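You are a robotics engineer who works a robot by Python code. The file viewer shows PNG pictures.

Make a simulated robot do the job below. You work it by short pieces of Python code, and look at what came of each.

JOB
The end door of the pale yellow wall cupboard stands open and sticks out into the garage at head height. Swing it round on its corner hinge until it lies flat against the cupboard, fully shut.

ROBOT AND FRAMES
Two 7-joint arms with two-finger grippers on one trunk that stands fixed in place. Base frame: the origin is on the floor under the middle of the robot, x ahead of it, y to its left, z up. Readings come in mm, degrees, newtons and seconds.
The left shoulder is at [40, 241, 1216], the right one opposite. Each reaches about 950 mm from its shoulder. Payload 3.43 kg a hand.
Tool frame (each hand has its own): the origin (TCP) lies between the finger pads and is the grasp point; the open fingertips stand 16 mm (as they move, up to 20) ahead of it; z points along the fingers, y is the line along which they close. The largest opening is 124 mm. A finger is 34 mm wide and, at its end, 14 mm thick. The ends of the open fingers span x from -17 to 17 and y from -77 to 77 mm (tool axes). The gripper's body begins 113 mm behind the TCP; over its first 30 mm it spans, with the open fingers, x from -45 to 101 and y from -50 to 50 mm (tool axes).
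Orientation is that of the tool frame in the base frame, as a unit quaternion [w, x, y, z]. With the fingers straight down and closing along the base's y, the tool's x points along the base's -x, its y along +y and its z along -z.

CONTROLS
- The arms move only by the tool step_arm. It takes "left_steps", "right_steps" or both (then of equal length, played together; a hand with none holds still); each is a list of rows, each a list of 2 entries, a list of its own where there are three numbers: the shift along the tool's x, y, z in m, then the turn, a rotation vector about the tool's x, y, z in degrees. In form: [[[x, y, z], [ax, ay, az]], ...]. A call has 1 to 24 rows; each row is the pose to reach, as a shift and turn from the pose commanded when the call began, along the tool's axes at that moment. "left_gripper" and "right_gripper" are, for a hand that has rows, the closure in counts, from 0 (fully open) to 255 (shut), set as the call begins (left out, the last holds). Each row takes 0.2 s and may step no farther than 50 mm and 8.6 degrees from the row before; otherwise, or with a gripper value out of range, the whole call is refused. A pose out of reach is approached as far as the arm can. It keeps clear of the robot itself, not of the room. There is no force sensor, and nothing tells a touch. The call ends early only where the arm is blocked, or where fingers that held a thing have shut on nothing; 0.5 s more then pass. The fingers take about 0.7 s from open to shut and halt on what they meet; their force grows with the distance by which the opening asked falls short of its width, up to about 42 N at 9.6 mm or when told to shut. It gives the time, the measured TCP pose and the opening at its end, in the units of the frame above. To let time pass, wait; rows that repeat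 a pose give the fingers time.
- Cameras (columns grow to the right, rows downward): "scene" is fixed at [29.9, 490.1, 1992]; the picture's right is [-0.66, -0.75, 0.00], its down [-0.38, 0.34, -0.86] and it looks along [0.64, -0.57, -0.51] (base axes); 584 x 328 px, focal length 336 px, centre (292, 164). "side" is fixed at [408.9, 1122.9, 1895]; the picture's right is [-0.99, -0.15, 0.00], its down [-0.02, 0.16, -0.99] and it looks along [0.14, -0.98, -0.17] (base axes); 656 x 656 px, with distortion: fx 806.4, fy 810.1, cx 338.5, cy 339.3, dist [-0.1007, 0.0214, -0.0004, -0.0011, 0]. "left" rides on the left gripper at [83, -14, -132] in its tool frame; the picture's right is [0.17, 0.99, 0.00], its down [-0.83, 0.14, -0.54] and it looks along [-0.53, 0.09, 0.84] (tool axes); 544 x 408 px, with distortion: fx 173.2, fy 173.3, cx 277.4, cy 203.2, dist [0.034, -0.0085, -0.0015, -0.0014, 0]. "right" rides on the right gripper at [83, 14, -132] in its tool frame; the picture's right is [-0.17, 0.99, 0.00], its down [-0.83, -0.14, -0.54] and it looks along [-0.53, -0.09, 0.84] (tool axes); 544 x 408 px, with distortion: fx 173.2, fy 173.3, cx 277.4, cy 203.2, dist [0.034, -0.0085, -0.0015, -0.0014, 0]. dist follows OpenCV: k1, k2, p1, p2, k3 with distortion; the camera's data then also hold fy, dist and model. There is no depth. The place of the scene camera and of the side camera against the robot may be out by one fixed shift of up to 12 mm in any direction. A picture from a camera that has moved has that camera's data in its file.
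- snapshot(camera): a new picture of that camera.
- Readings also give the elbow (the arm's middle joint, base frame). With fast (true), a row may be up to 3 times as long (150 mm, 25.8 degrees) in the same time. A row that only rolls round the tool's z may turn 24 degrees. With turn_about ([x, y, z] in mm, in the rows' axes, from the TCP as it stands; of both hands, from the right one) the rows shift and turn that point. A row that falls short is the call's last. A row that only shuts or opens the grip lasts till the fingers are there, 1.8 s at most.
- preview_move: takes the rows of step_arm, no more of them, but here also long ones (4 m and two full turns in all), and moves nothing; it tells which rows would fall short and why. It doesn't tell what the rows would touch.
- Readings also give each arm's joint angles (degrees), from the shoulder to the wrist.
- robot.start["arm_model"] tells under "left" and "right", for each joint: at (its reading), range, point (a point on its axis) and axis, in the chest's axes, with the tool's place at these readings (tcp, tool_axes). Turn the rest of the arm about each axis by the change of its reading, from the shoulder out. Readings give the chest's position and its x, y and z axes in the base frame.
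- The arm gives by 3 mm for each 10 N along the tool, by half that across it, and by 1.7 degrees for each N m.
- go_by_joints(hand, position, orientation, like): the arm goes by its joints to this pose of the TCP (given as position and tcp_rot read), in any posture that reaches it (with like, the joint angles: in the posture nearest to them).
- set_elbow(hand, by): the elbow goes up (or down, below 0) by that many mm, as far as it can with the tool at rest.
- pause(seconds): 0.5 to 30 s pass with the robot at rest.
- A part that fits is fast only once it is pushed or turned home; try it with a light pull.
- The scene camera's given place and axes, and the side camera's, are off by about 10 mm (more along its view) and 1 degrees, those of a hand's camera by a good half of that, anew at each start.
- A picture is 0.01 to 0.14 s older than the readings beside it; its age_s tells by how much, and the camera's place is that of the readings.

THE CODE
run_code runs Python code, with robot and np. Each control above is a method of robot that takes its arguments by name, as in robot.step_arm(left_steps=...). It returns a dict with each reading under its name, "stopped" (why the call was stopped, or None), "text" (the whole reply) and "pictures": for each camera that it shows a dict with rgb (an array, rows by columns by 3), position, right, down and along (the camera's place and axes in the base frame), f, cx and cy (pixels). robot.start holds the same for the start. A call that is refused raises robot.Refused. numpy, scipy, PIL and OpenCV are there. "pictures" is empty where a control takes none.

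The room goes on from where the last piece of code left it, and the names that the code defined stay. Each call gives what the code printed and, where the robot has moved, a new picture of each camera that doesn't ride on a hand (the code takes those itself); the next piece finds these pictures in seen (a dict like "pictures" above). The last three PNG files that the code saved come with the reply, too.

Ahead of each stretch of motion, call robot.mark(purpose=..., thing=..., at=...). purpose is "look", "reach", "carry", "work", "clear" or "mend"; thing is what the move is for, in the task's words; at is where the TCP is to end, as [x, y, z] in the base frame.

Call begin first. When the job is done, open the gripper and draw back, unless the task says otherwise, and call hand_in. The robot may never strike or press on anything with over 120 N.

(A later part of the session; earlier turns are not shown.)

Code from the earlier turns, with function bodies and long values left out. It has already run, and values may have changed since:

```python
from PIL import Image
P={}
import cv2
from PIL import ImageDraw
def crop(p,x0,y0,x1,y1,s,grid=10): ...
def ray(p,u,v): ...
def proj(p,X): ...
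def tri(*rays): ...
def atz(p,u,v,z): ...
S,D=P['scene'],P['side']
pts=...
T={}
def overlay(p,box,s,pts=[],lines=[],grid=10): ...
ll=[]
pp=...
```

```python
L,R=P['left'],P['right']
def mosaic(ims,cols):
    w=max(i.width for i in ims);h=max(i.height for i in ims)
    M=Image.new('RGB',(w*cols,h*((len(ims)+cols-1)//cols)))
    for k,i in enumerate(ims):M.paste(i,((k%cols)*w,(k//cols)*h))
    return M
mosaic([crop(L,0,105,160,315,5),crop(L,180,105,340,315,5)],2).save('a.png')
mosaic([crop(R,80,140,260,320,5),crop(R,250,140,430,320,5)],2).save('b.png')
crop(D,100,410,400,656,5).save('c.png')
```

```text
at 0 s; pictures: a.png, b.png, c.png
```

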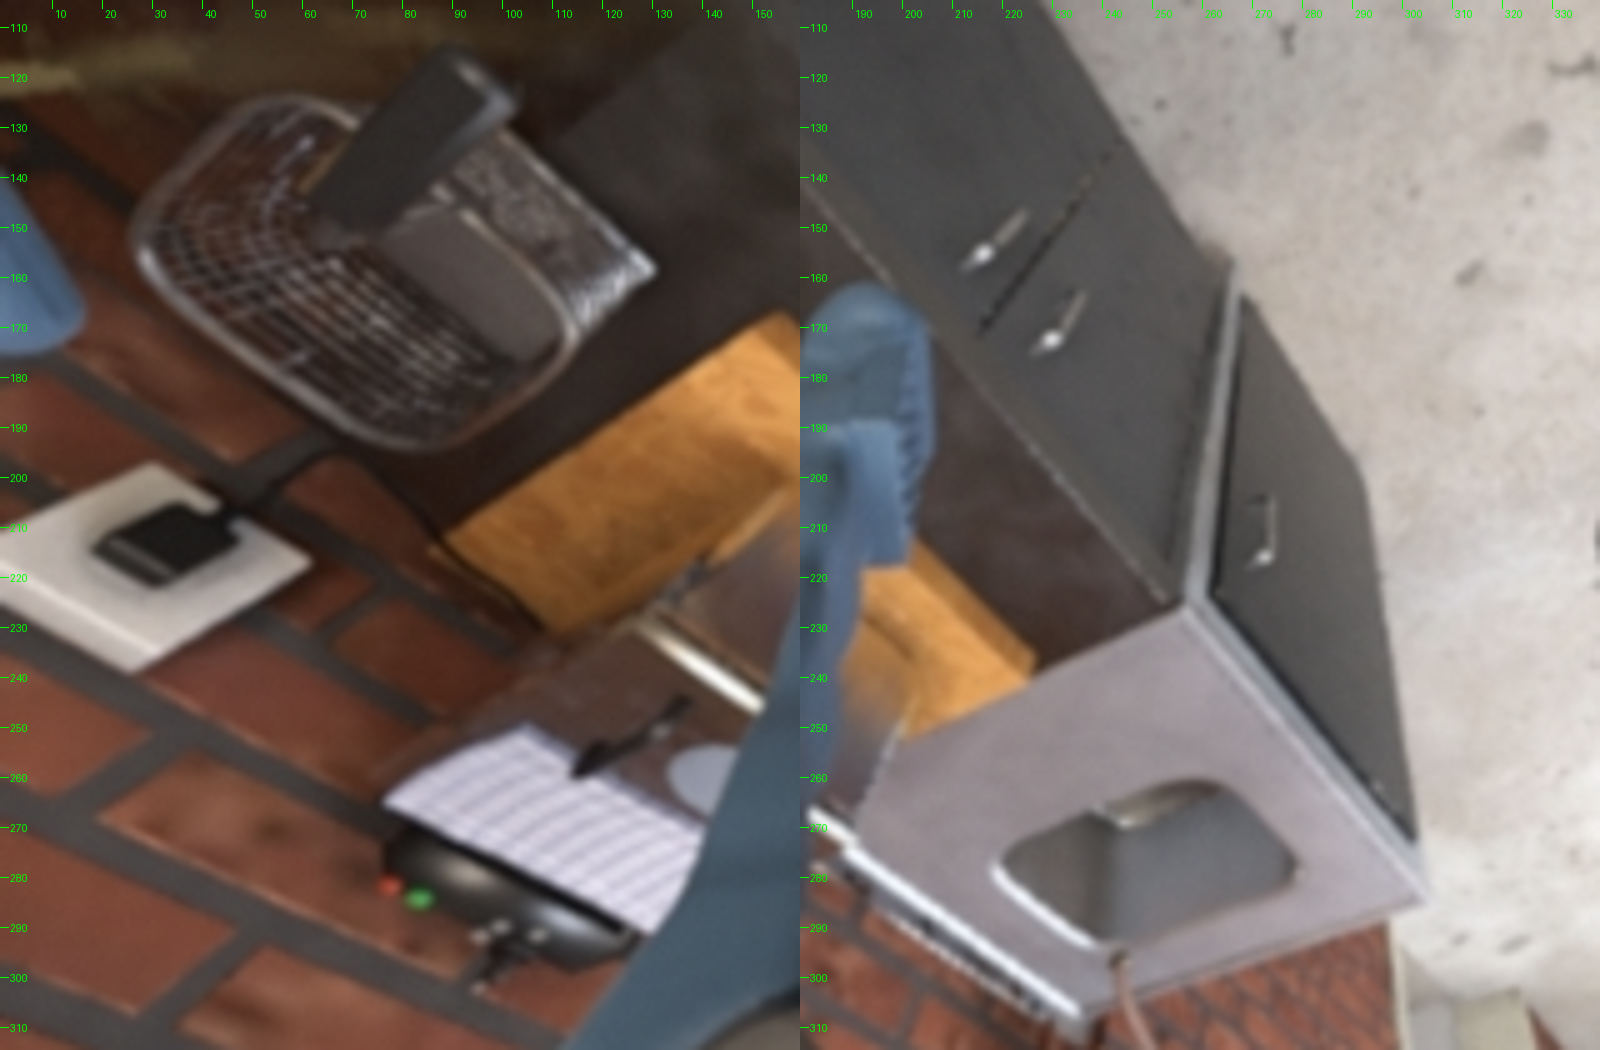

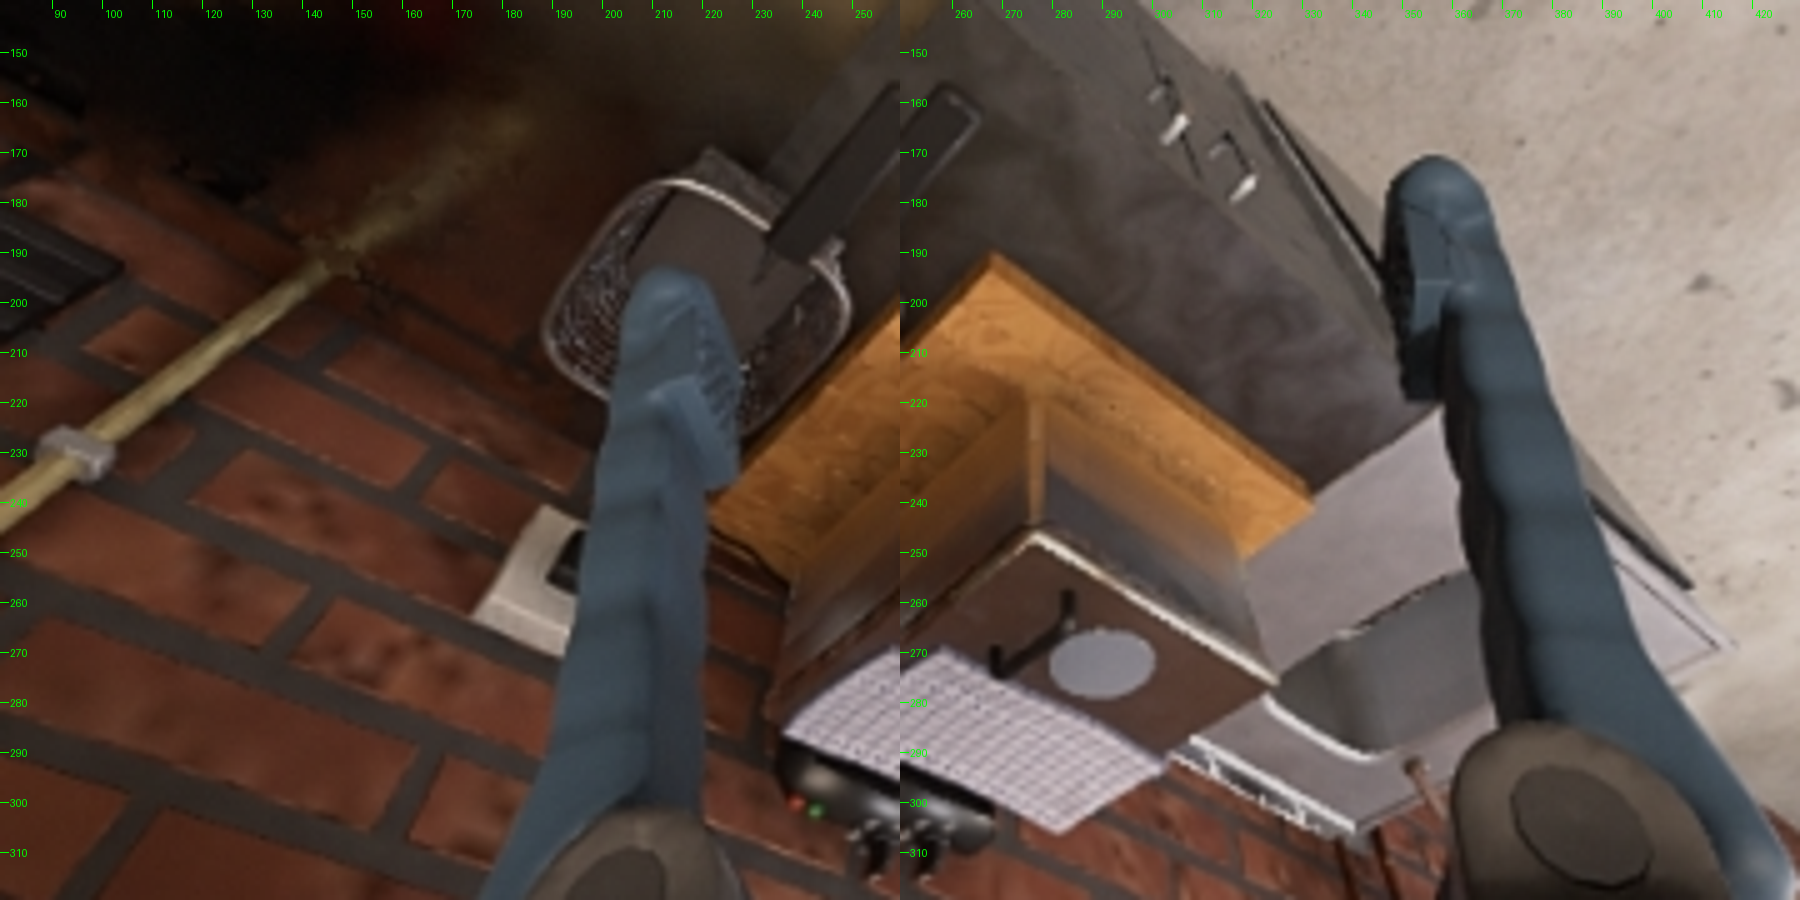

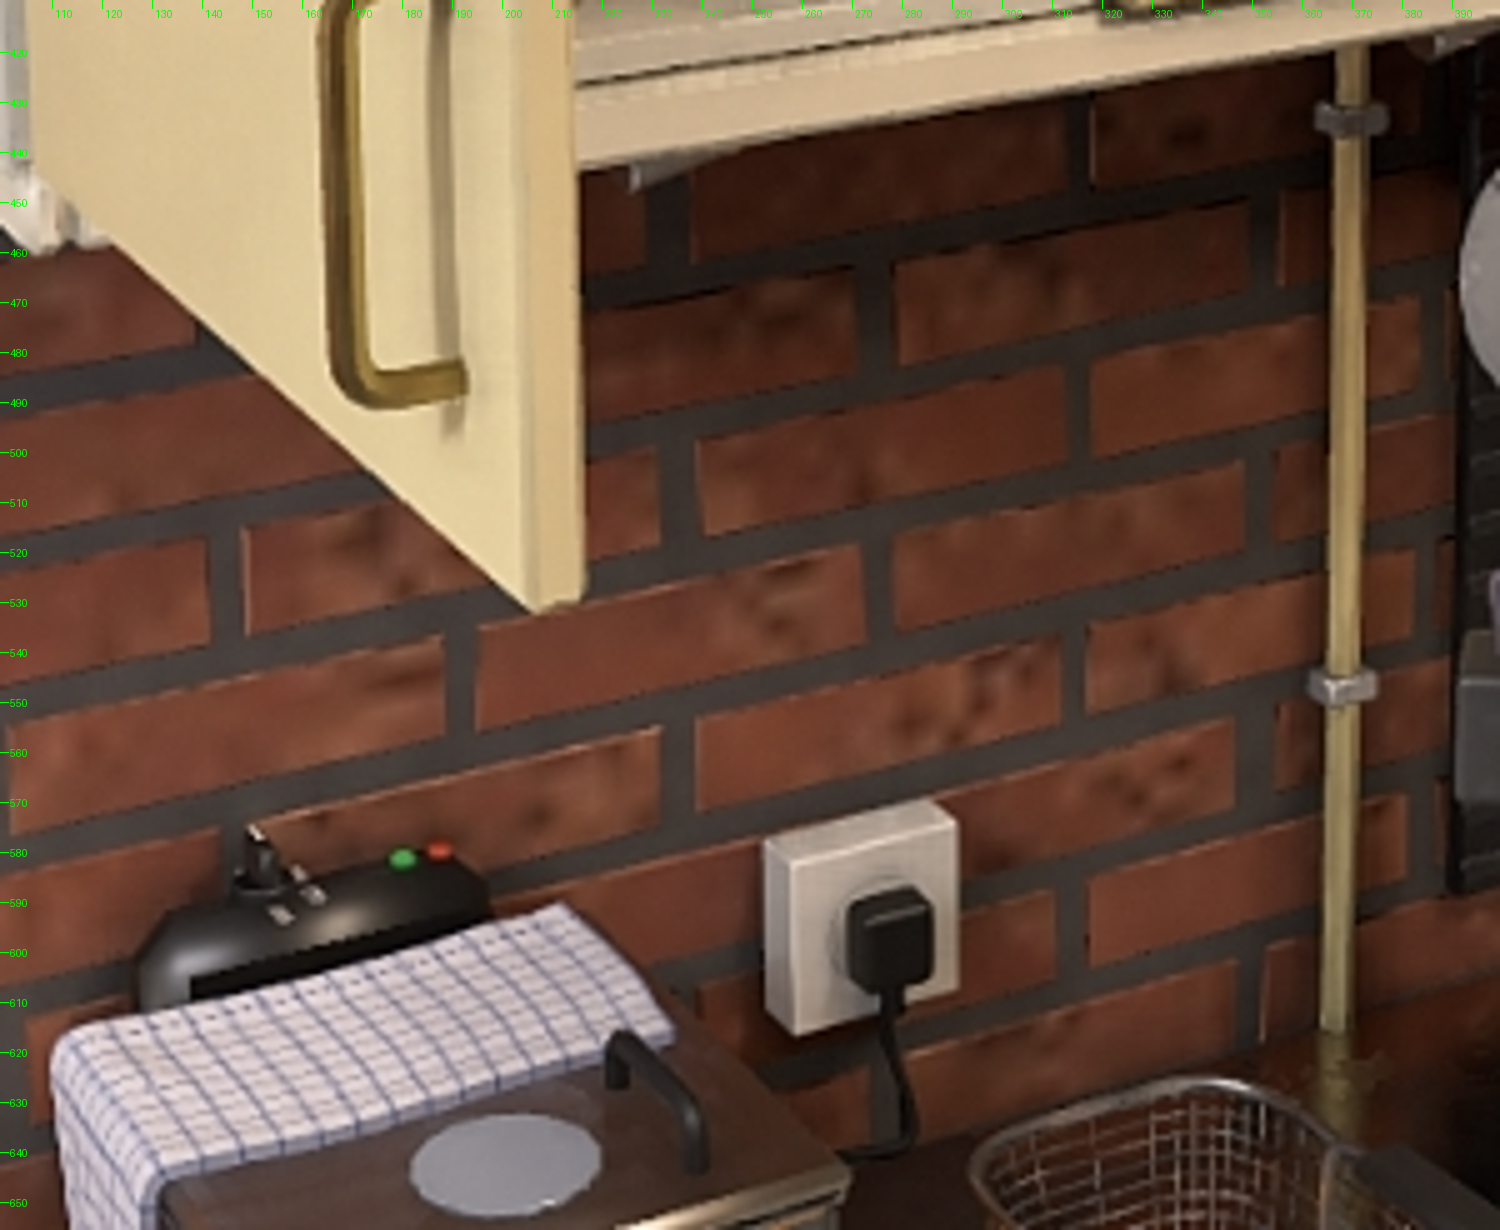

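```python
from scipy.optimize import least_squares
from scipy.spatial.transform import Rotation as Rot
cams={'S':S,'D':D,'L':L,'R':R}
obs={k:{'S':a,'D':b} for k,(a,b) in pts.items() if k not in('h_top','h_bot','trim_corner')}
obs.update({
'green':{'S':(304.2,192.3),'D':(180,581.2),'L':(83.3,284.4),'R':(242.6,301.7)},
'red':{'S':(308,192.6),'D':(187.5,579.5),'L':(77.5,281.8),'R':(238.8,300)},
'clip':{'S':(413.7,204.7),'D':(368,547),'R':(95,230)},
'sock_bl':{'S':(343,218.3),'D':(259,616.5),'L':(62,217)},
'sock_br':{'D':(291.3,607),'L':(30,197),'R':(188.3,240.5)},
'lidwin':{'D':(200.6,642.5),'R':(290,272.3)},
'board_fr':{'S':(333.6,285),'L':(155.5,166.5),'R':(268,189.5)},
'sink_fl':{'S':(118.3,291.3),'L':(305,284.5),'R':(417.5,269)},
'spout':{'S':(180.3,234),'L':(243.3,296.5),'R':(352.5,292.7)},
'cloth':{'D':(212,590),'L':(76,265),'R':(236,286)},
})
cl=np.array(robot.start['left_position']);cr=np.array(robot.start['right_position'])
known=[('S',cr+[0,69,-12],(358,255.5),1.5),('S',cr+[0,-69,-12],(387.7,231.5),1.5),('S',cl+[0,-69,-12],(321,284.5),1.5)]
names=list(obs)
def adj(p,q):
    Rm=Rot.from_rotvec(np.radians(q[3:])).as_matrix()
    n=dict(p);n['position']=p['position']+q[:3]
    for a in('right','down','along'):n[a]=Rm@p[a]
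    return n
X0=np.array([tri(*[ray(cams[c],*uv) for c,uv in obs[k].items()])[0] for k in names])
def unpack(x):
    C={c:adj(cams[c],x[6*i:6*i+6]) for i,c in enumerate(cams)}
    return C,dict(zip(names,x[24:].reshape(-1,3)))
def res(x):
    C,X=unpack(x);r=[]
    for i,c in enumerate(cams):
        r+=list(x[6*i:6*i+3]/(10 if c in'SD' else 4))+list(x[6*i+3:6*i+6]/(.8 if c in 'SD' else .45))
    for k in names:
        for c,uv in obs[k].items(): r+=list((proj(C[c],X[k])[0]-uv)/.8)
    for c,Xk,uv,s in known: r+=list((proj(C[c],Xk)[0]-uv)/s)
    # left finger centre line in side view
    q=proj(C['D'],[cl+[0,72,40],cl+[0,72,90]])
    r.append((np.interp(620,q[::-1,1],q[::-1,0])-423.3)/1.5)
    zs=[X[k][2] for k in('free_out_bot','free_in_bot','d2_left_bot','d2_right_bot')]
    r+=list((zs-np.mean(zs))/1.)
    # verticals in side view
    for k,top in(('d2_left_bot',(326.5,120.5)),('d2_right_bot',(498.5,133.5)),('free_out_bot',(197,65.5))):
        q=proj(C['D'],[X[k]+[0,0,h] for h in range(700,400,-10)])
        r.append((np.interp(top[1],q[:,1],q[:,0])-top[0])/1.)
    return np.array(r)
sol=least_squares(res,np.r_[np.zeros(24),X0.ravel()],loss='soft_l1',x_scale='jac')
C,X=unpack(sol.x);print(sol.x[:24].reshape(4,6).round(2),sol.cost,np.abs(sol.fun).max())
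for k in X:print(k,X[k].round(1))
zb=X['d2_left_bot'][2]
print('hinge in',atz(C['S'],241.8,133,zb),'out',atz(C['D'],106,443,zb),'d3',atz(C['D'],616.5,366,zb))
for k in('h_top','h_bot','trim_corner'):print(k,tri(ray(C['S'],*pts[k][0]),ray(C['D'],*pts[k][1])))
print(sol.fun[-14:].round(1))
overlay(C['S'],(260,140,440,328),5,pp,ll).save('a.png')
overlay(C['D'],(370,370,656,656),3,pp,ll,20).save('b.png')
```

```text
[[ -0.43   8.81  -9.09   0.76  -1.19   0.03]
 [ -0.58   3.52 -14.35  -0.12   0.36  -0.61]
 [  6.75   1.62  -3.49   0.66  -0.08   0.37]
 [ -3.16  -0.35   3.73  -0.14  -0.11   0.05]] 9.357607301455314 1.6866289133131844
free_out_bot [ 681.4  262.8 1500.3]
free_in_bot [ 672.2  251.6 1500.2]
d2_left_bot [ 626.8 -318.4 1500.1]
d2_right_bot [ 311.7 -579.1 1500.1]
h2_top [ 596.1 -337.2 1647.2]
h2_bot [ 598.4 -341.4 1545.5]
bluecan_top [ 764.1 -295.1 1701.1]
green [ 935.8 -353.6 1116.4]
red [ 923.  -363.8 1116.5]
clip [ 578.7 -678.  1075. ]
sock_bl [ 797.1 -466.3  988.7]
sock_br [ 735.9 -524.4  986.2]
lidwin [ 836.  -171.5 1091.2]
board_fr [ 619.1 -211.3  901. ]
sink_fl [1191.2  433.9  885.8]
spout [1289.8  113.5  924.5]
cloth [ 870.5 -363.  1097.8]
hinge in [ 943.28885191  -65.72798114 1500.1140392 ] out [ 946.89012978  -56.67635873 1500.1140392 ] d3 [  -7.61245708 -850.90236113 1500.1140392 ]
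h_top (array([ 726.25155131,  254.38720073, 1643.45557395]), [3.238519742260728, 3.238519742260402])
h_bot (array([ 727.72990034,  254.17936405, 1551.27007469]), [1.1106563020372928, 1.1106563020371485])
trim_corner (array([ 943.12383626,  -59.32568514, 1472.18349973]), [1.3033133548028168, 1.3033133548032192])
[ 0.  -0.  -0.2  0.5 -0.3  0.3 -0.1  0.1  0.  -0.1 -0.1  0.9  0.4 -0.3]
at 0 s; pictures: a.png, b.png
```

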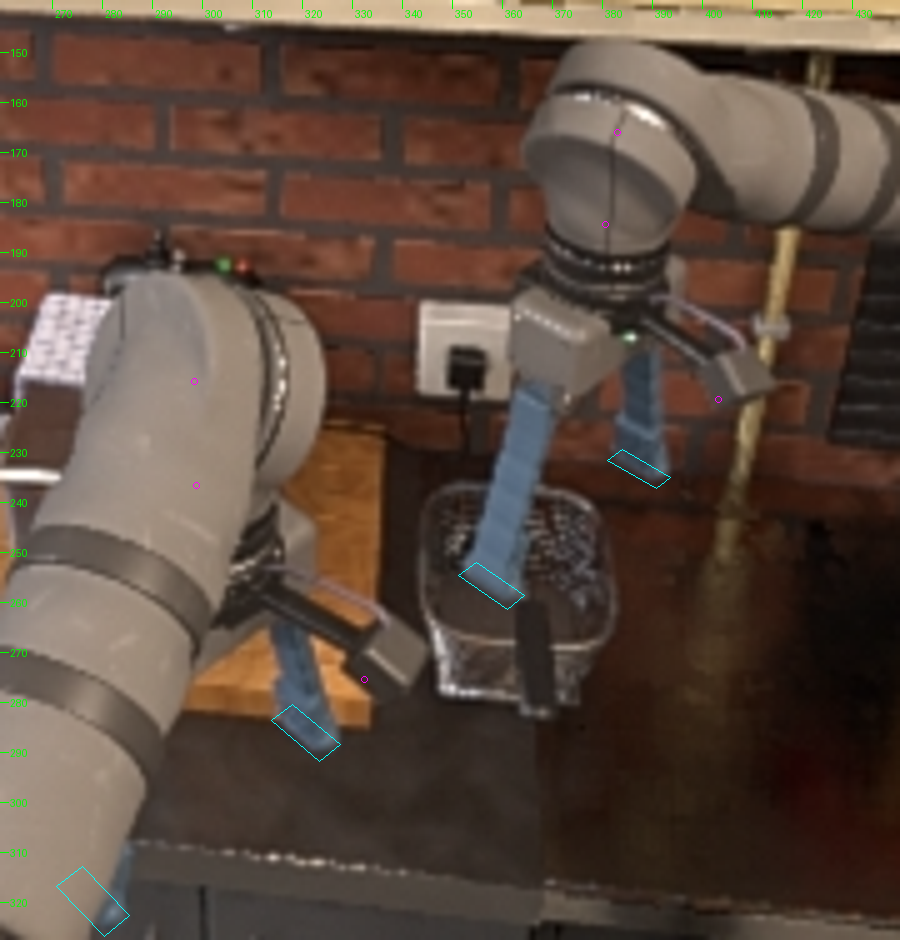

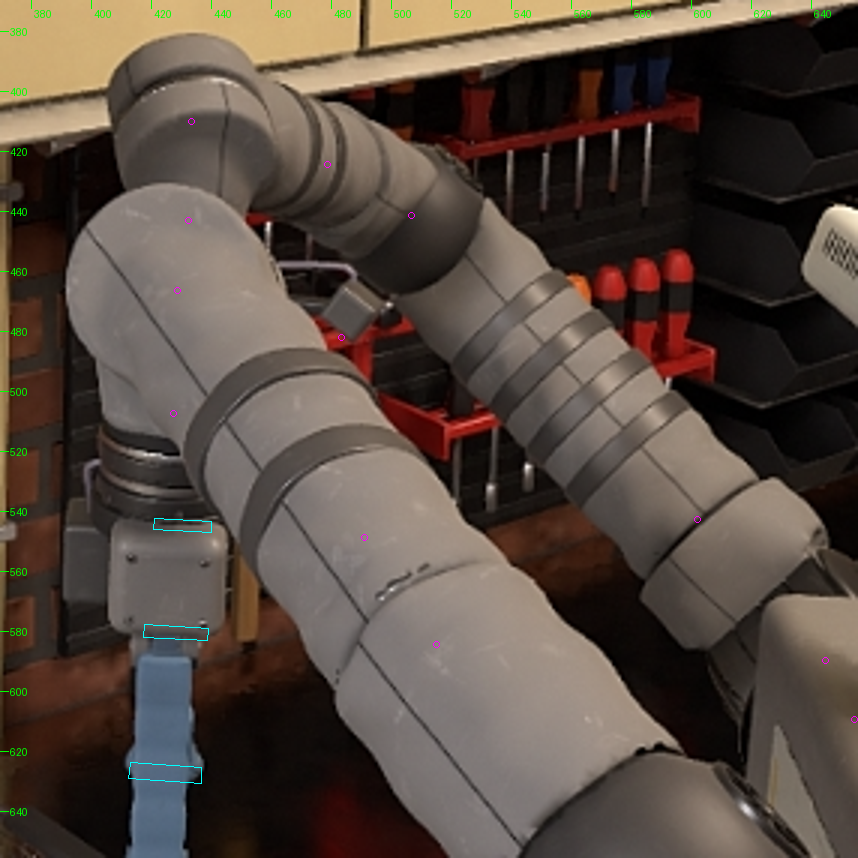

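```python
AM=robot.start['arm_model'];CH=np.array(robot.start['chest position'])
def fk(q,h='left'):
    m=AM[h];Rm=np.eye(3);t=np.zeros(3);ps=[];ax=[]
    for i in range(7):
        p=np.array(m['point'][i]);a=np.array(m['axis'][i]);a=a/np.linalg.norm(a)
        ps.append(Rm@p+t+CH);ax.append(Rm@a)
        Ri=Rot.from_rotvec(a*np.radians(q[i]-m['at'][i])).as_matrix()
        t=Rm@(p-Ri@p)+t;Rm=Rm@Ri
    return Rm@np.array(m['tcp'])+t+CH,Rm@np.array(m['tool_axes']).T,np.array(ps),np.array(ax)
def ori(yaw,pitch,roll):
    # roll 0: camera (tool +x) underneath
    base=np.array([[0,0,1],[0,1,0],[-1,0,0.]])
    return Rot.from_euler('ZY',[yaw,-pitch],degrees=True).as_matrix()@base@Rot.from_euler('z',roll,degrees=True).as_matrix()
rng=np.array(AM['left']['range']);q0=np.array(AM['left']['at'])
def ik(p,Rm,qs,w=0.05):
    def f(q):
        a,b,_,_=fk(q)
        return np.r_[a-p,4*np.degrees(Rot.from_matrix(b@Rm.T).as_rotvec()),w*(q-qs),0.3*((q-rng.mean(1))/(np.ptp(rng,axis=1)/2))**4]
    s=least_squares(f,np.clip(qs,rng[:,0]+.1,rng[:,1]-.1),bounds=(rng[:,0],rng[:,1]))
    return s.x,np.linalg.norm(s.fun[:6])
H=np.array([945.5,-55.5,0]);A0=129.7;A1=219.7
def dm(a):
    a=np.radians(a);return np.array([np.cos(a),np.sin(a),0]),np.array([np.sin(a),-np.cos(a),0])
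SH=np.array([41,241,1215.6])
for a in(A0,A1):
  d,m=dm(a)
  for r in(300,330):
    for yaw,pitch in((-60,30),(-60,45),(-70,30),(-70,45),(-65,20)):
        p=H+r*d+17*m+[0,0,1530];Rm=ori(yaw,pitch,0);w=p-245*Rm[:,2]
        print(a,r,yaw,pitch,p.round(),w.round(),np.linalg.norm(w-SH).round())
from scipy.spatial.transform import Slerp
p0,R0,ps0,_=fk(q0)
d,m=dm(A0)
for roll in(-90,0,90):
    Rt=ori(-62,42,roll);pt=H+320*d+35*m+[0,0,1530];wt=pt-245*Rt[:,2]
    sl=Slerp([0,1],Rot.from_matrix([R0,Rt]));q=q0.copy()
    print('roll',roll,np.degrees(Rot.from_matrix(Rt@R0.T).magnitude()))
    for i,s in enumerate(np.linspace(0,1,21)):
        Rm=sl(s).as_matrix();w=ps0[5]*(1-s)+wt*s;p=w+245*Rm[:,2]
        q,e=ik(p,Rm,q)
        if i%4==0:print(' ',p.round(),q.round(),round(e,1),fk(q)[2][3].round())
```

```text
129.7 300 -60 30 [ 767.  186. 1530.] [ 661.  370. 1408.] 662.0
129.7 300 -60 45 [ 767.  186. 1530.] [ 680.  336. 1357.] 662.0
129.7 300 -70 30 [ 767.  186. 1530.] [ 694.  386. 1408.] 696.0
129.7 300 -70 45 [ 767.  186. 1530.] [ 708.  349. 1357.] 690.0
129.7 300 -65 20 [ 767.  186. 1530.] [ 670.  395. 1446.] 687.0
129.7 330 -60 30 [ 748.  209. 1530.] [ 642.  393. 1408.] 649.0
129.7 330 -60 45 [ 748.  209. 1530.] [ 661.  359. 1357.] 647.0
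129.7 330 -70 30 [ 748.  209. 1530.] [ 675.  409. 1408.] 683.0
129.7 330 -70 45 [ 748.  209. 1530.] [ 689.  372. 1357.] 676.0
129.7 330 -65 20 [ 748.  209. 1530.] [ 650.  418. 1446.] 675.0
219.7 300 -60 30 [ 704. -234. 1530.] [ 598.  -50. 1408.] 657.0
219.7 300 -60 45 [ 704. -234. 1530.] [ 617.  -84. 1357.] 676.0
219.7 300 -70 30 [ 704. -234. 1530.] [ 631.  -35. 1408.] 679.0
219.7 300 -70 45 [ 704. -234. 1530.] [ 645.  -71. 1357.] 694.0
219.7 300 -65 20 [ 704. -234. 1530.] [ 607.  -25. 1446.] 666.0
219.7 330 -60 30 [ 681. -253. 1530.] [ 575.  -69. 1408.] 647.0
219.7 330 -60 45 [ 681. -253. 1530.] [ 594. -103. 1357.] 667.0
219.7 330 -70 30 [ 681. -253. 1530.] [ 608.  -54. 1408.] 667.0
219.7 330 -70 45 [ 681. -253. 1530.] [ 621.  -90. 1357.] 683.0
219.7 330 -65 20 [ 681. -253. 1530.] [ 583.  -45. 1446.] 655.0
roll -90 133.4606005993077
  [ 426.  143. 1310.] [ 137.   33.  -98.   94.  -98.  133. -165.] 0.0 [ 265.  416. 1449.]
  [ 506.   84. 1298.] [ 120.   37.  -83.   92.  -91.  106. -148.] 0.0 [ 308.  439. 1373.]
  [ 586.   48. 1332.] [ 106.   38.  -70.   86.  -85.   82. -143.] 0.0 [ 332.  445. 1309.]
  [ 659.   54. 1397.] [  93.   36.  -56.   77.  -75.   63. -147.] 0.0 [ 352.  435. 1252.]
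  [ 720.  110. 1471.] [  84.   29.  -39.   64.  -63.   54. -161.] 0.0 [ 372.  401. 1206.]
  [ 768.  213. 1530.] [  80.    8.    9.   48.  -89.   66. -172.] 7.4 [ 403.  299. 1186.]
roll 0 139.17398084423917
  [ 426.  143. 1310.] [ 137.   33.  -98.   94.  -98.  133. -165.] 0.0 [ 265.  416. 1449.]
  [ 569.  126. 1299.] [ 124.   38.  -89.   92. -105.  103. -161.] 0.0 [ 297.  440. 1389.]
  [ 685.  114. 1336.] [ 111.   40.  -79.   86. -107.   73. -162.] 0.0 [ 320.  451. 1331.]
  [ 759.  119. 1403.] [ 104.   40.  -76.   78.  -92.   39. -172.] 2.0 [ 330.  453. 1298.]
  [ 784.  151. 1476.] [  94.   39.  -65.   78.  -90.   12. -172.] 39.4 [ 341.  451. 1249.]
  [ 768.  213. 1530.] [ 103.   32.  -89.   44. -119.  -61.  -92.] 0.0 [ 360.  410. 1288.]
roll 90 168.72934268103032
  [ 426.  143. 1310.] [ 137.   33.  -98.   94.  -98.  133. -165.] 0.0 [ 265.  416. 1449.]
  [ 602.  205. 1307.] [ 141.   35. -115.   92. -105.   96. -172.] 0.1 [ 249.  426. 1455.]
  [ 743.  232. 1362.] [ 134.   37. -114.   86. -121.   64. -171.] 0.0 [ 272.  441. 1420.]
  [ 820.  232. 1443.] [ 122.   40. -105.   77. -144.   31. -161.] 0.0 [ 302.  451. 1368.]
  [ 822.  219. 1511.] [  97.   37.  -69.   64. -164.   -3. -167.] 0.0 [ 348.  438. 1266.]
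  [ 768.  213. 1530.] [  91.   29.  -55.   44. -157.  -54. -170.] 0.0 [ 374.  395. 1240.]
at 0 s; pictures: none, as the robot has not moved
```

```python
fing=np.array([[x,s*(14+(18-z)*.275),z] for z in np.linspace(18,-113,28) for x in(-17,0,17) for s in(-1,0,1)])
body=np.array([[x,y,z] for z in np.linspace(-113,-190,6) for x in np.linspace(-45,45,5) for y in np.linspace(-55,55,6)]+[[x,y,z] for z in np.linspace(-113,-170,4) for x in(60,85,110) for y in(-38,-14,10)])
def boxd(Q,lo,hi):
    e=np.maximum(np.array(lo)-Q,Q-np.array(hi));return np.linalg.norm(np.maximum(e,0),axis=1)+np.minimum(e.max(1),0)
def doord(W,a):
    d,m=dm(a);Q=np.stack([(W-H)@d,(W-H)@m,W[:,2]],1)
    return boxd(Q,(0,-17,1500),(415,0,2100)).min(),boxd(Q,(366,0,1540),(384,38,1655)).min()
pr,Rr,psr,_=fk(np.array(AM['right']['at']),'right')
fo=np.array([[x,s*(77-(18-z)*.15),z] for z in np.linspace(18,-113,12) for x in(-17,17) for s in(-1,1)])
RP=np.vstack([pr+fo@Rr.T,pr+(body*[1,-1,1])@Rr.T,np.linspace(psr[6],psr[5],3),np.linspace(psr[5],psr[3],8)]);RR=np.r_[np.zeros(len(RP)-11),np.full(11,58)]
from scipy.spatial.distance import cdist
def report(p,Rm,a,q):
    ps=fk(q)[2];arm=np.vstack([np.linspace(ps[6],ps[5],3),np.linspace(ps[5],ps[3],12)])
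    F=p+fing@Rm.T;B=p+body@Rm.T
    rr=min((cdist(np.vstack([F,B]),RP)-RR).min(),(cdist(arm,RP)-RR).min()-58)
    return 'fing %4.0f/%4.0f body %4.0f arm %4.0f rightarm %4.0f reach %3.0f'%(*doord(F,a),min(doord(B,a)),min(doord(arm,a))-58,rr,np.linalg.norm(ps[5]-SH))
def bez(Pn,s):
    Pn=[np.array(x,float) for x in Pn]
    while len(Pn)>1:Pn=[(1-s)*a+s*b for a,b in zip(Pn,Pn[1:])]
    return Pn[0]
ZC=1532
def pushpose(a,roll,gap=0):
    u=np.clip((a-A0)/(A1-A0),0,1.1);d,m=dm(a)
    Rm=ori(-65+2*u,42-20*u,roll);r=315-25*u
    F=fing@Rm.T;F=F[F[:,2]+ZC>1500]
    return H+r*d+(gap-(F@m).min())*m+[0,0,ZC],Rm
def approach(roll,s):
    pt,Rt=pushpose(A0,roll,25)
    p=bez([p0,[580,170,1290],pt+[10,10,-170],pt],s)
    return p,ori(-30-35*s,-90+132*s,-30+(roll+30)*s)
print(np.degrees(Rot.from_matrix(approach(-150,0)[1]@R0.T).magnitude()))
for roll in(-135,-180):
    print('roll',roll);q=q0.copy();prev=(p0,R0)
    for i,s in enumerate(np.linspace(0,1,25)[1:]):
        p,Rm=approach(roll,s);q,e=ik(p,Rm,q)
        if i%2:print(p.round(),(p-245*Rm[:,2]).round(),q.round(),round(e,1),report(p,Rm,A0,q),'step %.0f %.1f'%(np.linalg.norm(p-prev[0]),np.degrees(Rot.from_matrix(Rm@prev[1].T).magnitude())))
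        prev=(p,Rm)
    for a in np.linspace(A0,A1,10):
        p,Rm=pushpose(a,roll);q,e=ik(p,Rm,q)
        print(round(a),p.round(),q.round(),round(e,1),report(p,Rm,a,q),'door-right %.0f'%(doord(RP[-11:],a)[0]-58))
```

```text
0.06507546810873584
roll -135
[ 465.  150. 1307.] [ 426.  176. 1548.] [ 133.   38.  -93.   97. -101.  123. -154.] 0.0 fing  228/ 273 body  194 arm  189 rightarm  186 reach 513 step 20 6.2
[ 506.  159. 1308.] [ 432.  212. 1535.] [ 128.   43.  -89.   98. -103.  112. -145.] 0.0 fing  208/ 251 body  177 arm  167 rightarm  204 reach 506 step 21 6.3
[ 548.  168. 1312.] [ 444.  251. 1518.] [ 123.   47.  -84.   99. -103.  101. -137.] 0.0 fing  178/ 216 body  148 arm  145 rightarm  213 reach 504 step 21 6.4
[ 589.  177. 1321.] [ 462.  290. 1497.] [ 116.   51.  -79.   97. -102.   89. -130.] 0.0 fing  139/ 182 body  110 arm  124 rightarm  228 reach 509 step 22 6.5
[ 629.  186. 1333.] [ 486.  327. 1474.] [ 109.   53.  -74.   94.  -98.   76. -125.] 0.0 fing  102/ 151 body   76 arm  108 rightarm  250 reach 522 step 21 6.6
[ 666.  195. 1350.] [ 515.  360. 1449.] [ 101.   53.  -68.   89.  -91.   65. -123.] 0.0 fing   76/ 129 body   61 arm   98 rightarm  280 reach 542 step 21 6.8
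[ 700.  203. 1370.] [ 548.  387. 1425.] [  94.   51.  -61.   82.  -82.   57. -125.] 0.0 fing   68/ 118 body   64 arm   95 rightarm  310 reach 568 step 20 6.9
[ 729.  210. 1394.] [ 583.  406. 1403.] [  88.   46.  -53.   74.  -72.   53. -130.] 0.0 fing   59/ 106 body   57 arm   96 rightarm  339 reach 597 step 19 7.1
[ 754.  215. 1423.] [ 619.  417. 1384.] [  85.   40.  -45.   64.  -63.   54. -136.] 0.0 fing   55/  89 body   51 arm   97 rightarm  364 reach 627 step 19 7.3
[ 771.  219. 1455.] [ 653.  417. 1371.] [  84.   32.  -38.   52.  -55.   57. -141.] 0.0 fing   37/  65 body   49 arm   96 rightarm  389 reach 656 step 19 7.4
[ 782.  221. 1492.] [ 683.  406. 1365.] [  87.   25.  -32.   39.  -49.   63. -145.] 0.0 fing   25/  42 body   45 arm   90 rightarm  393 reach 680 step 19 7.6
[ 784.  219. 1532.] [ 707.  384. 1368.] [  93.   17.  -28.   23.  -44.   72. -149.] 0.1 fing   25/  28 body   37 arm   76 rightarm  345 reach 698 step 21 7.7
130 [ 764.  203. 1532.] [  85.   20.  -26.   41.  -42.   60. -140.] 0.1 fing    0/  13 body   25 arm   61 rightarm  369 reach 676 door-right 381
140 [ 724.  166. 1532.] [  79.   24.  -28.   62.  -41.   44. -128.] 0.1 fing   -0/  21 body   33 arm   70 rightarm  336 reach 630 door-right 328
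150 [ 691.  123. 1532.] [  77.   27.  -32.   75.  -42.   33. -119.] 0.0 fing    0/  29 body   45 arm   82 rightarm  282 reach 594 door-right 263
160 [ 667.   74. 1532.] [  78.   28.  -38.   83.  -42.   23. -111.] 0.0 fing    0/  32 body   53 arm   96 rightarm  231 reach 567 door-right 191
170 [ 651.   23. 1532.] [  83.   28.  -47.   87.  -41.   13. -105.] 0.0 fing   -0/  36 body   66 arm  103 rightarm  179 reach 552 door-right 123
180 [ 645.  -31. 1532.] [  88.   26.  -55.   87.  -39.    6. -100.] 0.0 fing    0/  39 body   76 arm  110 rightarm  130 reach 552 door-right 70
190 [ 647.  -82. 1532.] [ 93.  22. -62.  84. -38.   2. -98.] 0.0 fing   -0/  42 body   89 arm  120 rightarm   94 reach 563 door-right 54
200 [ 659. -131. 1532.] [ 97.  16. -66.  77. -37.   1. -97.] 0.0 fing    0/  45 body   99 arm  130 rightarm   77 reach 586 door-right 81
210 [ 679. -178. 1532.] [ 99.   8. -66.  67. -38.   4. -99.] 0.0 fing    0/  49 body  110 arm  142 rightarm   66 reach 619 door-right 138
220 [ 707. -222. 1532.] [ 100.   -2.  -62.   50.  -41.   12. -107.] 0.1 fing    0/  51 body  113 arm  143 rightarm   73 reach 659 door-right 202
roll -180
[ 465.  150. 1307.] [ 426.  176. 1548.] [ 133.   38.  -93.   97. -101.  123. -150.] 0.0 fing  232/ 275 body  197 arm  189 rightarm  184 reach 513 step 20 7.3
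[ 506.  159. 1308.] [ 432.  212. 1535.] [ 128.   43.  -88.   98. -103.  112. -137.] 0.0 fing  208/ 246 body  176 arm  168 rightarm  192 reach 506 step 21 7.4
[ 548.  167. 1312.] [ 444.  251. 1518.] [ 122.   47.  -83.   99. -104.  101. -125.] 0.0 fing  168/ 208 body  139 arm  145 rightarm  200 reach 504 step 21 7.5
[ 589.  177. 1321.] [ 462.  290. 1497.] [ 115.   51.  -78.   98. -103.   89. -115.] 0.0 fing  128/ 173 body  101 arm  125 rightarm  217 reach 508 step 21 7.6
[ 628.  186. 1333.] [ 485.  326. 1474.] [ 108.   53.  -73.   95.  -99.   77. -106.] 0.0 fing   95/ 146 body   78 arm  108 rightarm  247 reach 521 step 21 7.8
[ 665.  194. 1350.] [ 514.  359. 1449.] [ 100.   53.  -67.   90.  -93.   66. -101.] 0.0 fing   78/ 131 body   74 arm   98 rightarm  283 reach 541 step 21 7.9
[ 699.  202. 1370.] [ 547.  386. 1425.] [ 93.  51. -60.  83. -83.  57. -98.] 0.0 fing   65/ 117 body   56 arm   95 rightarm  314 reach 566 step 20 8.2
[ 728.  209. 1394.] [ 582.  405. 1403.] [ 88.  46. -52.  74. -73.  53. -99.] 0.0 fing   63/ 106 body   46 arm   96 rightarm  352 reach 595 step 19 8.4
[ 752.  214. 1423.] [ 617.  415. 1384.] [  84.   40.  -44.   64.  -64.   53. -102.] 0.0 fing   57/  92 body   46 arm   96 rightarm  388 reach 625 step 19 8.6
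[ 769.  217. 1455.] [ 651.  415. 1371.] [  84.   33.  -38.   53.  -56.   57. -103.] 0.0 fing   34/  72 body   49 arm   95 rightarm  404 reach 653 step 19 8.8
[ 779.  219. 1492.] [ 681.  404. 1365.] [  86.   25.  -32.   41.  -49.   62. -103.] 0.0 fing   26/  51 body   48 arm   89 rightarm  396 reach 677 step 19 8.9
[ 781.  218. 1532.] [ 704.  383. 1368.] [  92.   18.  -28.   26.  -43.   70. -103.] 0.1 fing   25/  19 body   35 arm   74 rightarm  350 reach 695 step 21 9.1
130 [ 762.  202. 1532.] [ 85.  21. -27.  43. -41.  59. -95.] 0.1 fing    0/  19 body   26 arm   60 rightarm  371 reach 674 door-right 381
140 [ 722.  164. 1532.] [ 79.  25. -28.  63. -40.  44. -83.] 0.1 fing   -0/  18 body   30 arm   68 rightarm  332 reach 629 door-right 328
150 [ 691.  123. 1532.] [ 77.  27. -33.  75. -40.  33. -75.] 0.0 fing    0/  18 body   44 arm   82 rightarm  283 reach 594 door-right 263
160 [ 667.   76. 1532.] [ 79.  29. -39.  82. -40.  23. -67.] 0.0 fing   -0/  19 body   61 arm   98 rightarm  233 reach 568 door-right 191
170 [ 652.   26. 1532.] [ 83.  29. -47.  86. -40.  14. -61.] 0.0 fing    0/  21 body   71 arm  105 rightarm  184 reach 553 door-right 123
180 [ 645.  -26. 1532.] [ 88.  27. -55.  87. -38.   6. -56.] 0.0 fing   -0/  28 body   79 arm  114 rightarm  139 reach 551 door-right 70
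190 [ 647.  -79. 1532.] [ 93.  22. -62.  84. -36.   2. -54.] 0.0 fing   -0/  36 body   89 arm  122 rightarm  107 reach 563 door-right 54
200 [ 659. -131. 1532.] [ 97.  16. -66.  77. -36.   1. -53.] 0.0 fing   -0/  44 body   99 arm  130 rightarm   94 reach 587 door-right 81
210 [ 679. -180. 1532.] [ 99.   8. -66.  66. -37.   4. -55.] 0.0 fing    0/  52 body  109 arm  141 rightarm   87 reach 620 door-right 138
220 [ 706. -221. 1532.] [100.  -2. -63.  51. -39.  12. -62.] 0.1 fing   -0/  58 body  112 arm  143 rightarm   87 reach 658 door-right 202
at 0 s; pictures: none, as the robot has not moved
```

```python
ROLL=-160
def pushpose(a,roll=ROLL,gap=0):
    u=np.clip((a-A0)/(A1-A0),0,1.0);d,m=dm(a)
    Rm=ori(-60-5*u-15*4*u*(1-u),44-24*u,roll+(-180-roll)*u);r=322-27*u;z=1522+22*u
    F=fing@Rm.T;F=F[F[:,2]+z>1500]
    return H+r*d+(gap-(F@m).min())*m+[0,0,z],Rm
def cur(r,h='left'):
    w,x,y,z=r[h+'_tcp_rot'];return np.array(r[h+'_position'],float),Rot.from_quat([x,y,z,w]).as_matrix()
def rows(poses,base):
    p,Rm=base
    return [[(Rm.T@(a-p)/1000).tolist(),np.degrees(Rot.from_matrix(Rm.T@b).as_rotvec()).tolist()] for a,b in poses]
ss=np.linspace(0,1,201);Rs=Rot.from_matrix([approach(ROLL,s)[1] for s in ss])
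cum=np.r_[0,np.cumsum(np.degrees((Rs[1:]*Rs[:-1].inv()).magnitude()))]
w=np.ones(24);w[[0,-1]]=.5;w[[1,-2]]=.85
sv=np.interp(np.cumsum(w)/w.sum()*cum[-1],cum,ss);print(cum[-1],cum[-1]/w.sum())
path1=[approach(ROLL,s) for s in sv]
q=q0.copy()
for i,(p,Rm) in enumerate(path1):
    q,e=ik(p,Rm,q)
    if i%2:print(p.round(),q.round(),round(e,1),report(p,Rm,A0,q))
for a in np.linspace(A0,A1,10):
    p,Rm=pushpose(a);q,e=ik(p,Rm,q)
    print(round(a),p.round(),q.round(),round(e,1),report(p,Rm,a,q))
base=cur(robot.start)
print(robot.preview_move(left_steps=rows(path1,base))['text'])
print(robot.preview_move(left_steps=rows(path1[1::2]+[pushpose(a) for a in np.linspace(A0,A1+2,12)],base))['text'])
def doorlines(a):
    d,m=dm(a)
    return [[H+r*d+s*m+[0,0,z] for r,z in((0,1500),(413,1500),(413,1700),(413,1900),(413,2040),(0,2040),(0,1800),(0,1500))] for s in(0,-16)]
tr=[[p for p,_ in path1]+[pushpose(a)[0] for a in np.linspace(A0,A1,20)]]
overlay(C['D'],(0,0,656,656),2,[],doorlines(A0)+doorlines(A1)+tr,50).save('a.png')
overlay(C['S'],(100,0,480,328),3,[],doorlines(A0)+doorlines(A1)+tr,50).save('b.png')
```

```text
180.09181473851157 7.933560120639276
[ 457.  149. 1307.] [ 134.   37.  -94.   96. -100.  125. -155.] 0.0 fing  233/ 277 body  197 arm  193 rightarm  182 reach 514
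[ 504.  159. 1307.] [ 128.   43.  -89.   98. -103.  113. -141.] 0.0 fing  210/ 251 body  179 arm  169 rightarm  198 reach 505
[ 552.  170. 1311.] [ 122.   48.  -83.   99. -104.  100. -129.] 0.0 fing  169/ 209 body  139 arm  143 rightarm  208 reach 503
[ 597.  181. 1321.] [ 114.   52.  -78.   97. -102.   86. -120.] 0.0 fing  125/ 171 body   98 arm  122 rightarm  228 reach 509
[ 640.  192. 1334.] [ 106.   54.  -72.   94.  -97.   72. -113.] 0.0 fing   92/ 144 body   75 arm  107 rightarm  260 reach 525
[ 678.  202. 1352.] [  97.   53.  -65.   88.  -88.   61. -110.] 0.0 fing   79/ 132 body   75 arm  102 rightarm  297 reach 548
[ 711.  211. 1374.] [  90.   50.  -57.   80.  -77.   54. -112.] 0.0 fing   70/ 120 body   62 arm  104 rightarm  330 reach 577
[ 738.  218. 1399.] [  85.   45.  -49.   70.  -67.   53. -116.] 0.0 fing   68/ 107 body   58 arm  106 rightarm  363 reach 608
[ 759.  223. 1428.] [  83.   38.  -42.   60.  -58.   55. -119.] 0.0 fing   55/  89 body   56 arm  108 rightarm  398 reach 637
[ 773.  226. 1460.] [  84.   31.  -36.   49.  -51.   59. -122.] 0.0 fing   36/  66 body   58 arm  106 rightarm  412 reach 663
[ 780.  227. 1496.] [  87.   24.  -31.   37.  -46.   65. -123.] 0.0 fing   29/  46 body   60 arm   97 rightarm  387 reach 683
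[ 780.  226. 1522.] [  90.   19.  -28.   28.  -42.   70. -123.] 0.0 fing   28/  30 body   43 arm   86 rightarm  358 reach 694
130 [ 761.  210. 1522.] [  80.   22.  -24.   51.  -39.   50. -115.] 0.1 fing   -0/  24 body   38 arm   70 rightarm  378 reach 658
140 [ 715.  165. 1524.] [  77.   25.  -28.   64.  -38.   45. -103.] 0.0 fing   -0/  27 body   40 arm   76 rightarm  334 reach 625
150 [ 685.  125. 1527.] [ 77.  26. -32.  70. -37.  42. -96.] 0.0 fing    0/  24 body   55 arm   95 rightarm  284 reach 608
160 [ 661.   78. 1529.] [ 79.  26. -36.  75. -36.  39. -89.] 0.0 fing    0/  22 body   78 arm  110 rightarm  235 reach 595
170 [ 645.   27. 1532.] [ 81.  24. -40.  77. -36.  35. -84.] 0.0 fing    0/  23 body   85 arm  118 rightarm  192 reach 588
180 [ 639.  -27. 1534.] [ 85.  21. -45.  76. -37.  31. -78.] 0.0 fing   -0/  28 body   93 arm  124 rightarm  158 reach 589
190 [ 642.  -82. 1537.] [ 89.  16. -50.  73. -37.  27. -74.] 0.0 fing   -0/  36 body  100 arm  129 rightarm  126 reach 599
200 [ 654. -134. 1539.] [ 93.  11. -55.  67. -37.  23. -70.] 0.0 fing    0/  43 body  106 arm  135 rightarm  109 reach 616
210 [ 674. -181. 1542.] [ 98.   5. -60.  59. -38.  19. -66.] 0.0 fing    0/  48 body  110 arm  142 rightarm  104 reach 639
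220 [ 702. -224. 1544.] [103.  -3. -64.  47. -38.  17. -63.] 0.0 fing    0/  52 body  106 arm  141 rightarm   89 reach 666
every row is in reach
every row is in reach
at 0 s; pictures: scene, side, a.png, b.png
```

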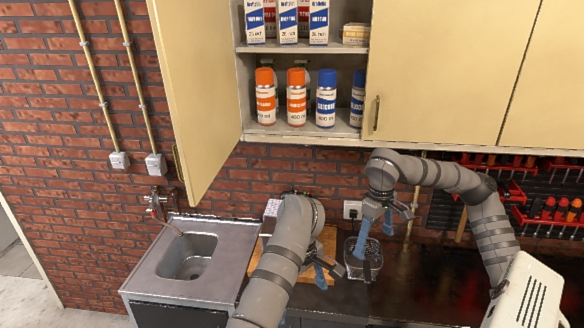

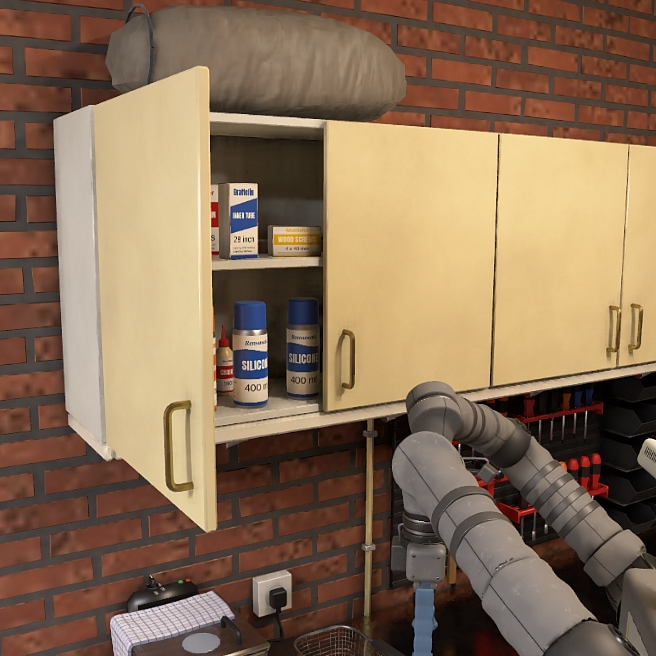

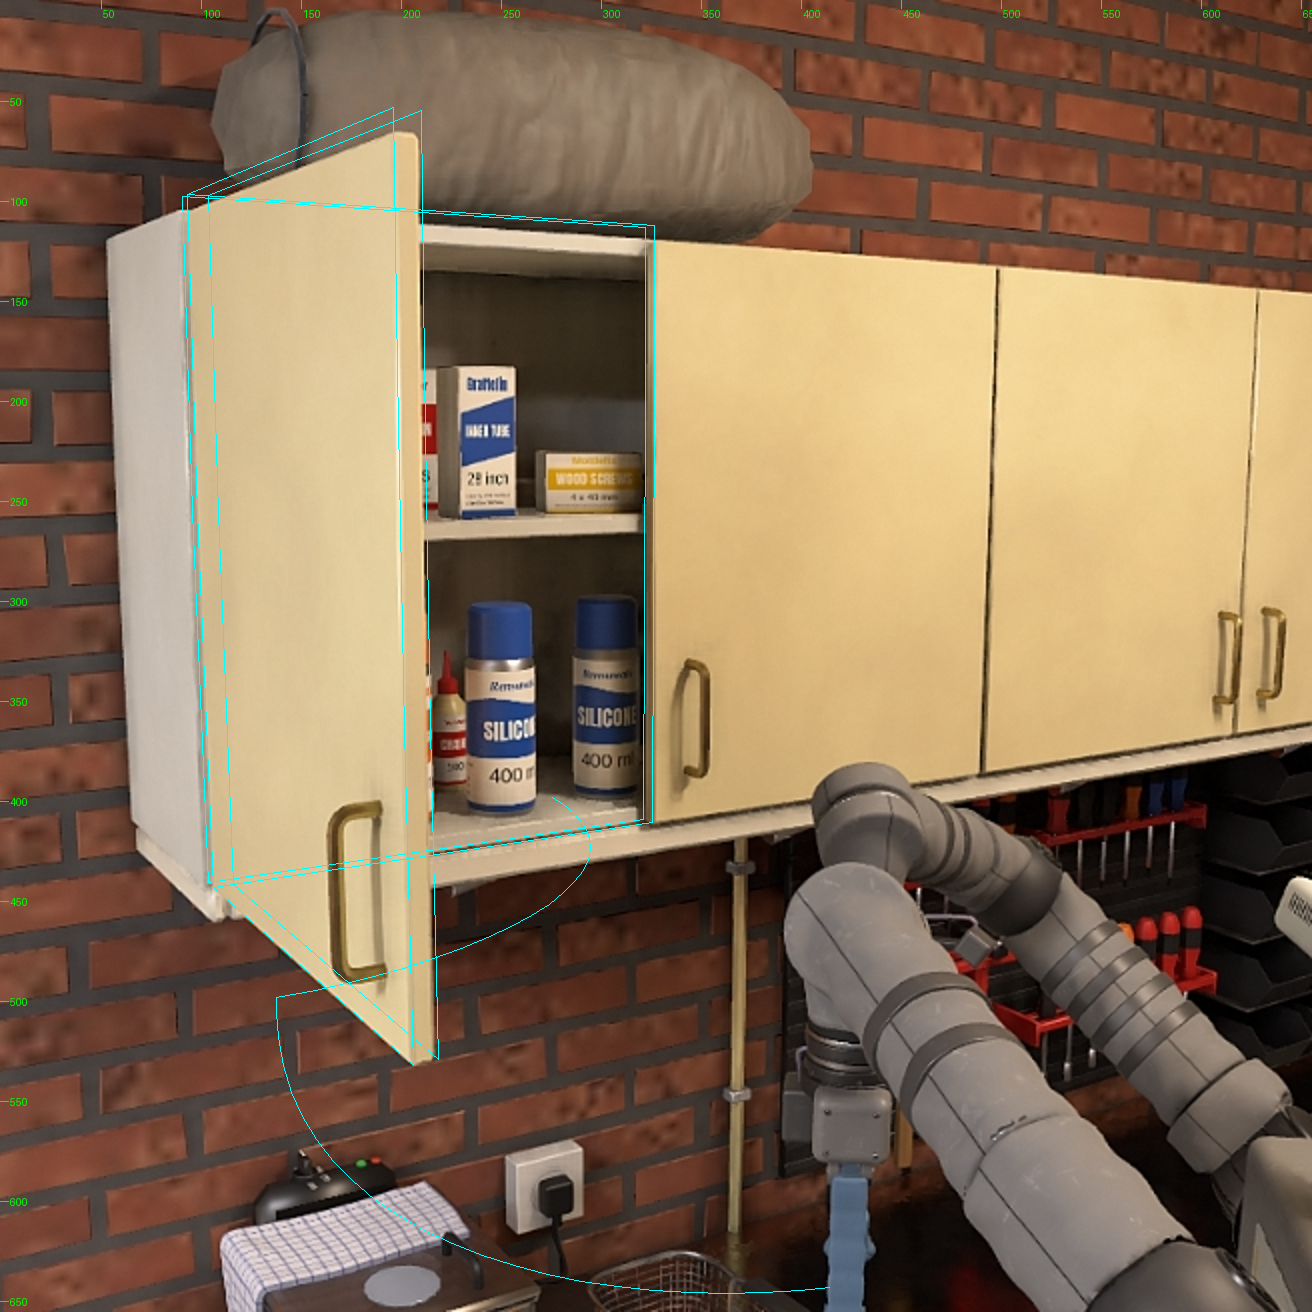

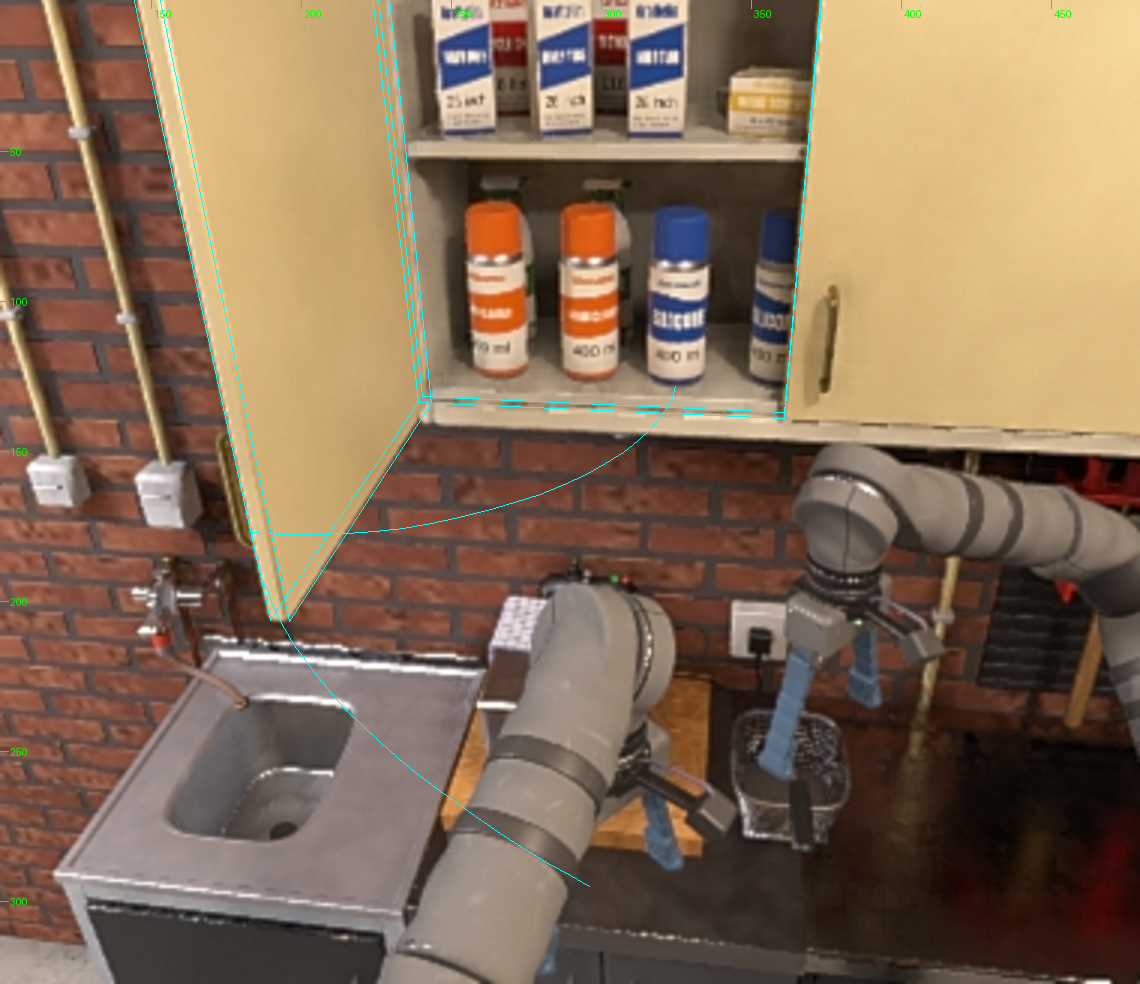

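```python
def approach(roll,s):
    pt,Rt=pushpose(A0,roll,22)
    p=bez([p0,[580,170,1290],pt+[10,10,-170],pt],s)
    return p,ori(-30-30*s-8*4*s*(1-s)*s,-90+134*s,-30+(roll+30)*s)
Rs=Rot.from_matrix([approach(ROLL,s)[1] for s in ss])
cum=np.r_[0,np.cumsum(np.degrees((Rs[1:]*Rs[:-1].inv()).magnitude()))]
sv=np.interp(np.cumsum(w)/w.sum()*cum[-1],cum,ss);print(cum[-1]/w.sum())
path1=[approach(ROLL,s) for s in sv]
clear=min(min(doord(p+np.vstack([fing,body])@Rm.T,A0)) for p,Rm in path1)
pv=robot.preview_move(left_steps=rows(path1,base))['text'];print(clear,pv)
if clear>18 and 'every row' in pv:
    robot.mark(purpose='reach',thing='end door of the pale yellow wall cupboard',at=path1[-1][0].round().tolist())
    r1=robot.step_arm(left_steps=rows(path1,base),left_gripper=255);print(r1['text'],path1[-1][0])
    L1=robot.snapshot(camera='left')['pictures']['left']
    overlay(L1,(0,0,544,408),2,[],[[H+r*dm(A0)[0]+[0,0,1500] for r in range(0,414,20)]],50).save('a.png')
```

```text
7.874470312500455
21.327395467347813 every row is in reach
t: 5.4
left_position: [777.3, 225.3, 1524.1]
left_tcp_rot: [0.317, 0.3, -0.251, 0.864]
left_finger_gap: 0.0
left_joint angles: [84.0, 20.4, -24.6, 40.6, -40.3, 57.3, -119.7]
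left_elbow: [389.7, 357.5, 1210.0]
right_position: [424.5, -142.5, 1309.9]
right_tcp_rot: [0.001, 0.0, 1.0, -0.001]
right_finger_gap: 124.0
right_joint angles: [130.9, 33.5, -89.3, 94.2, -107.2, 140.8, -167.1]
right_elbow: [282.7, -419.0, 1429.3]
left joints allow a turn about the tool's z of: [50.0, -320.0]
chest position: [1.1, -0.0, 1215.6]
chest axes: [[1.0, 0.0, 0.0], [0.0, 1.0, -0.0001], [0.0, 0.0001, 1.0]] [ 777.73638328  223.72813223 1522.        ]
at 5 s; pictures: scene, side, a.png
```

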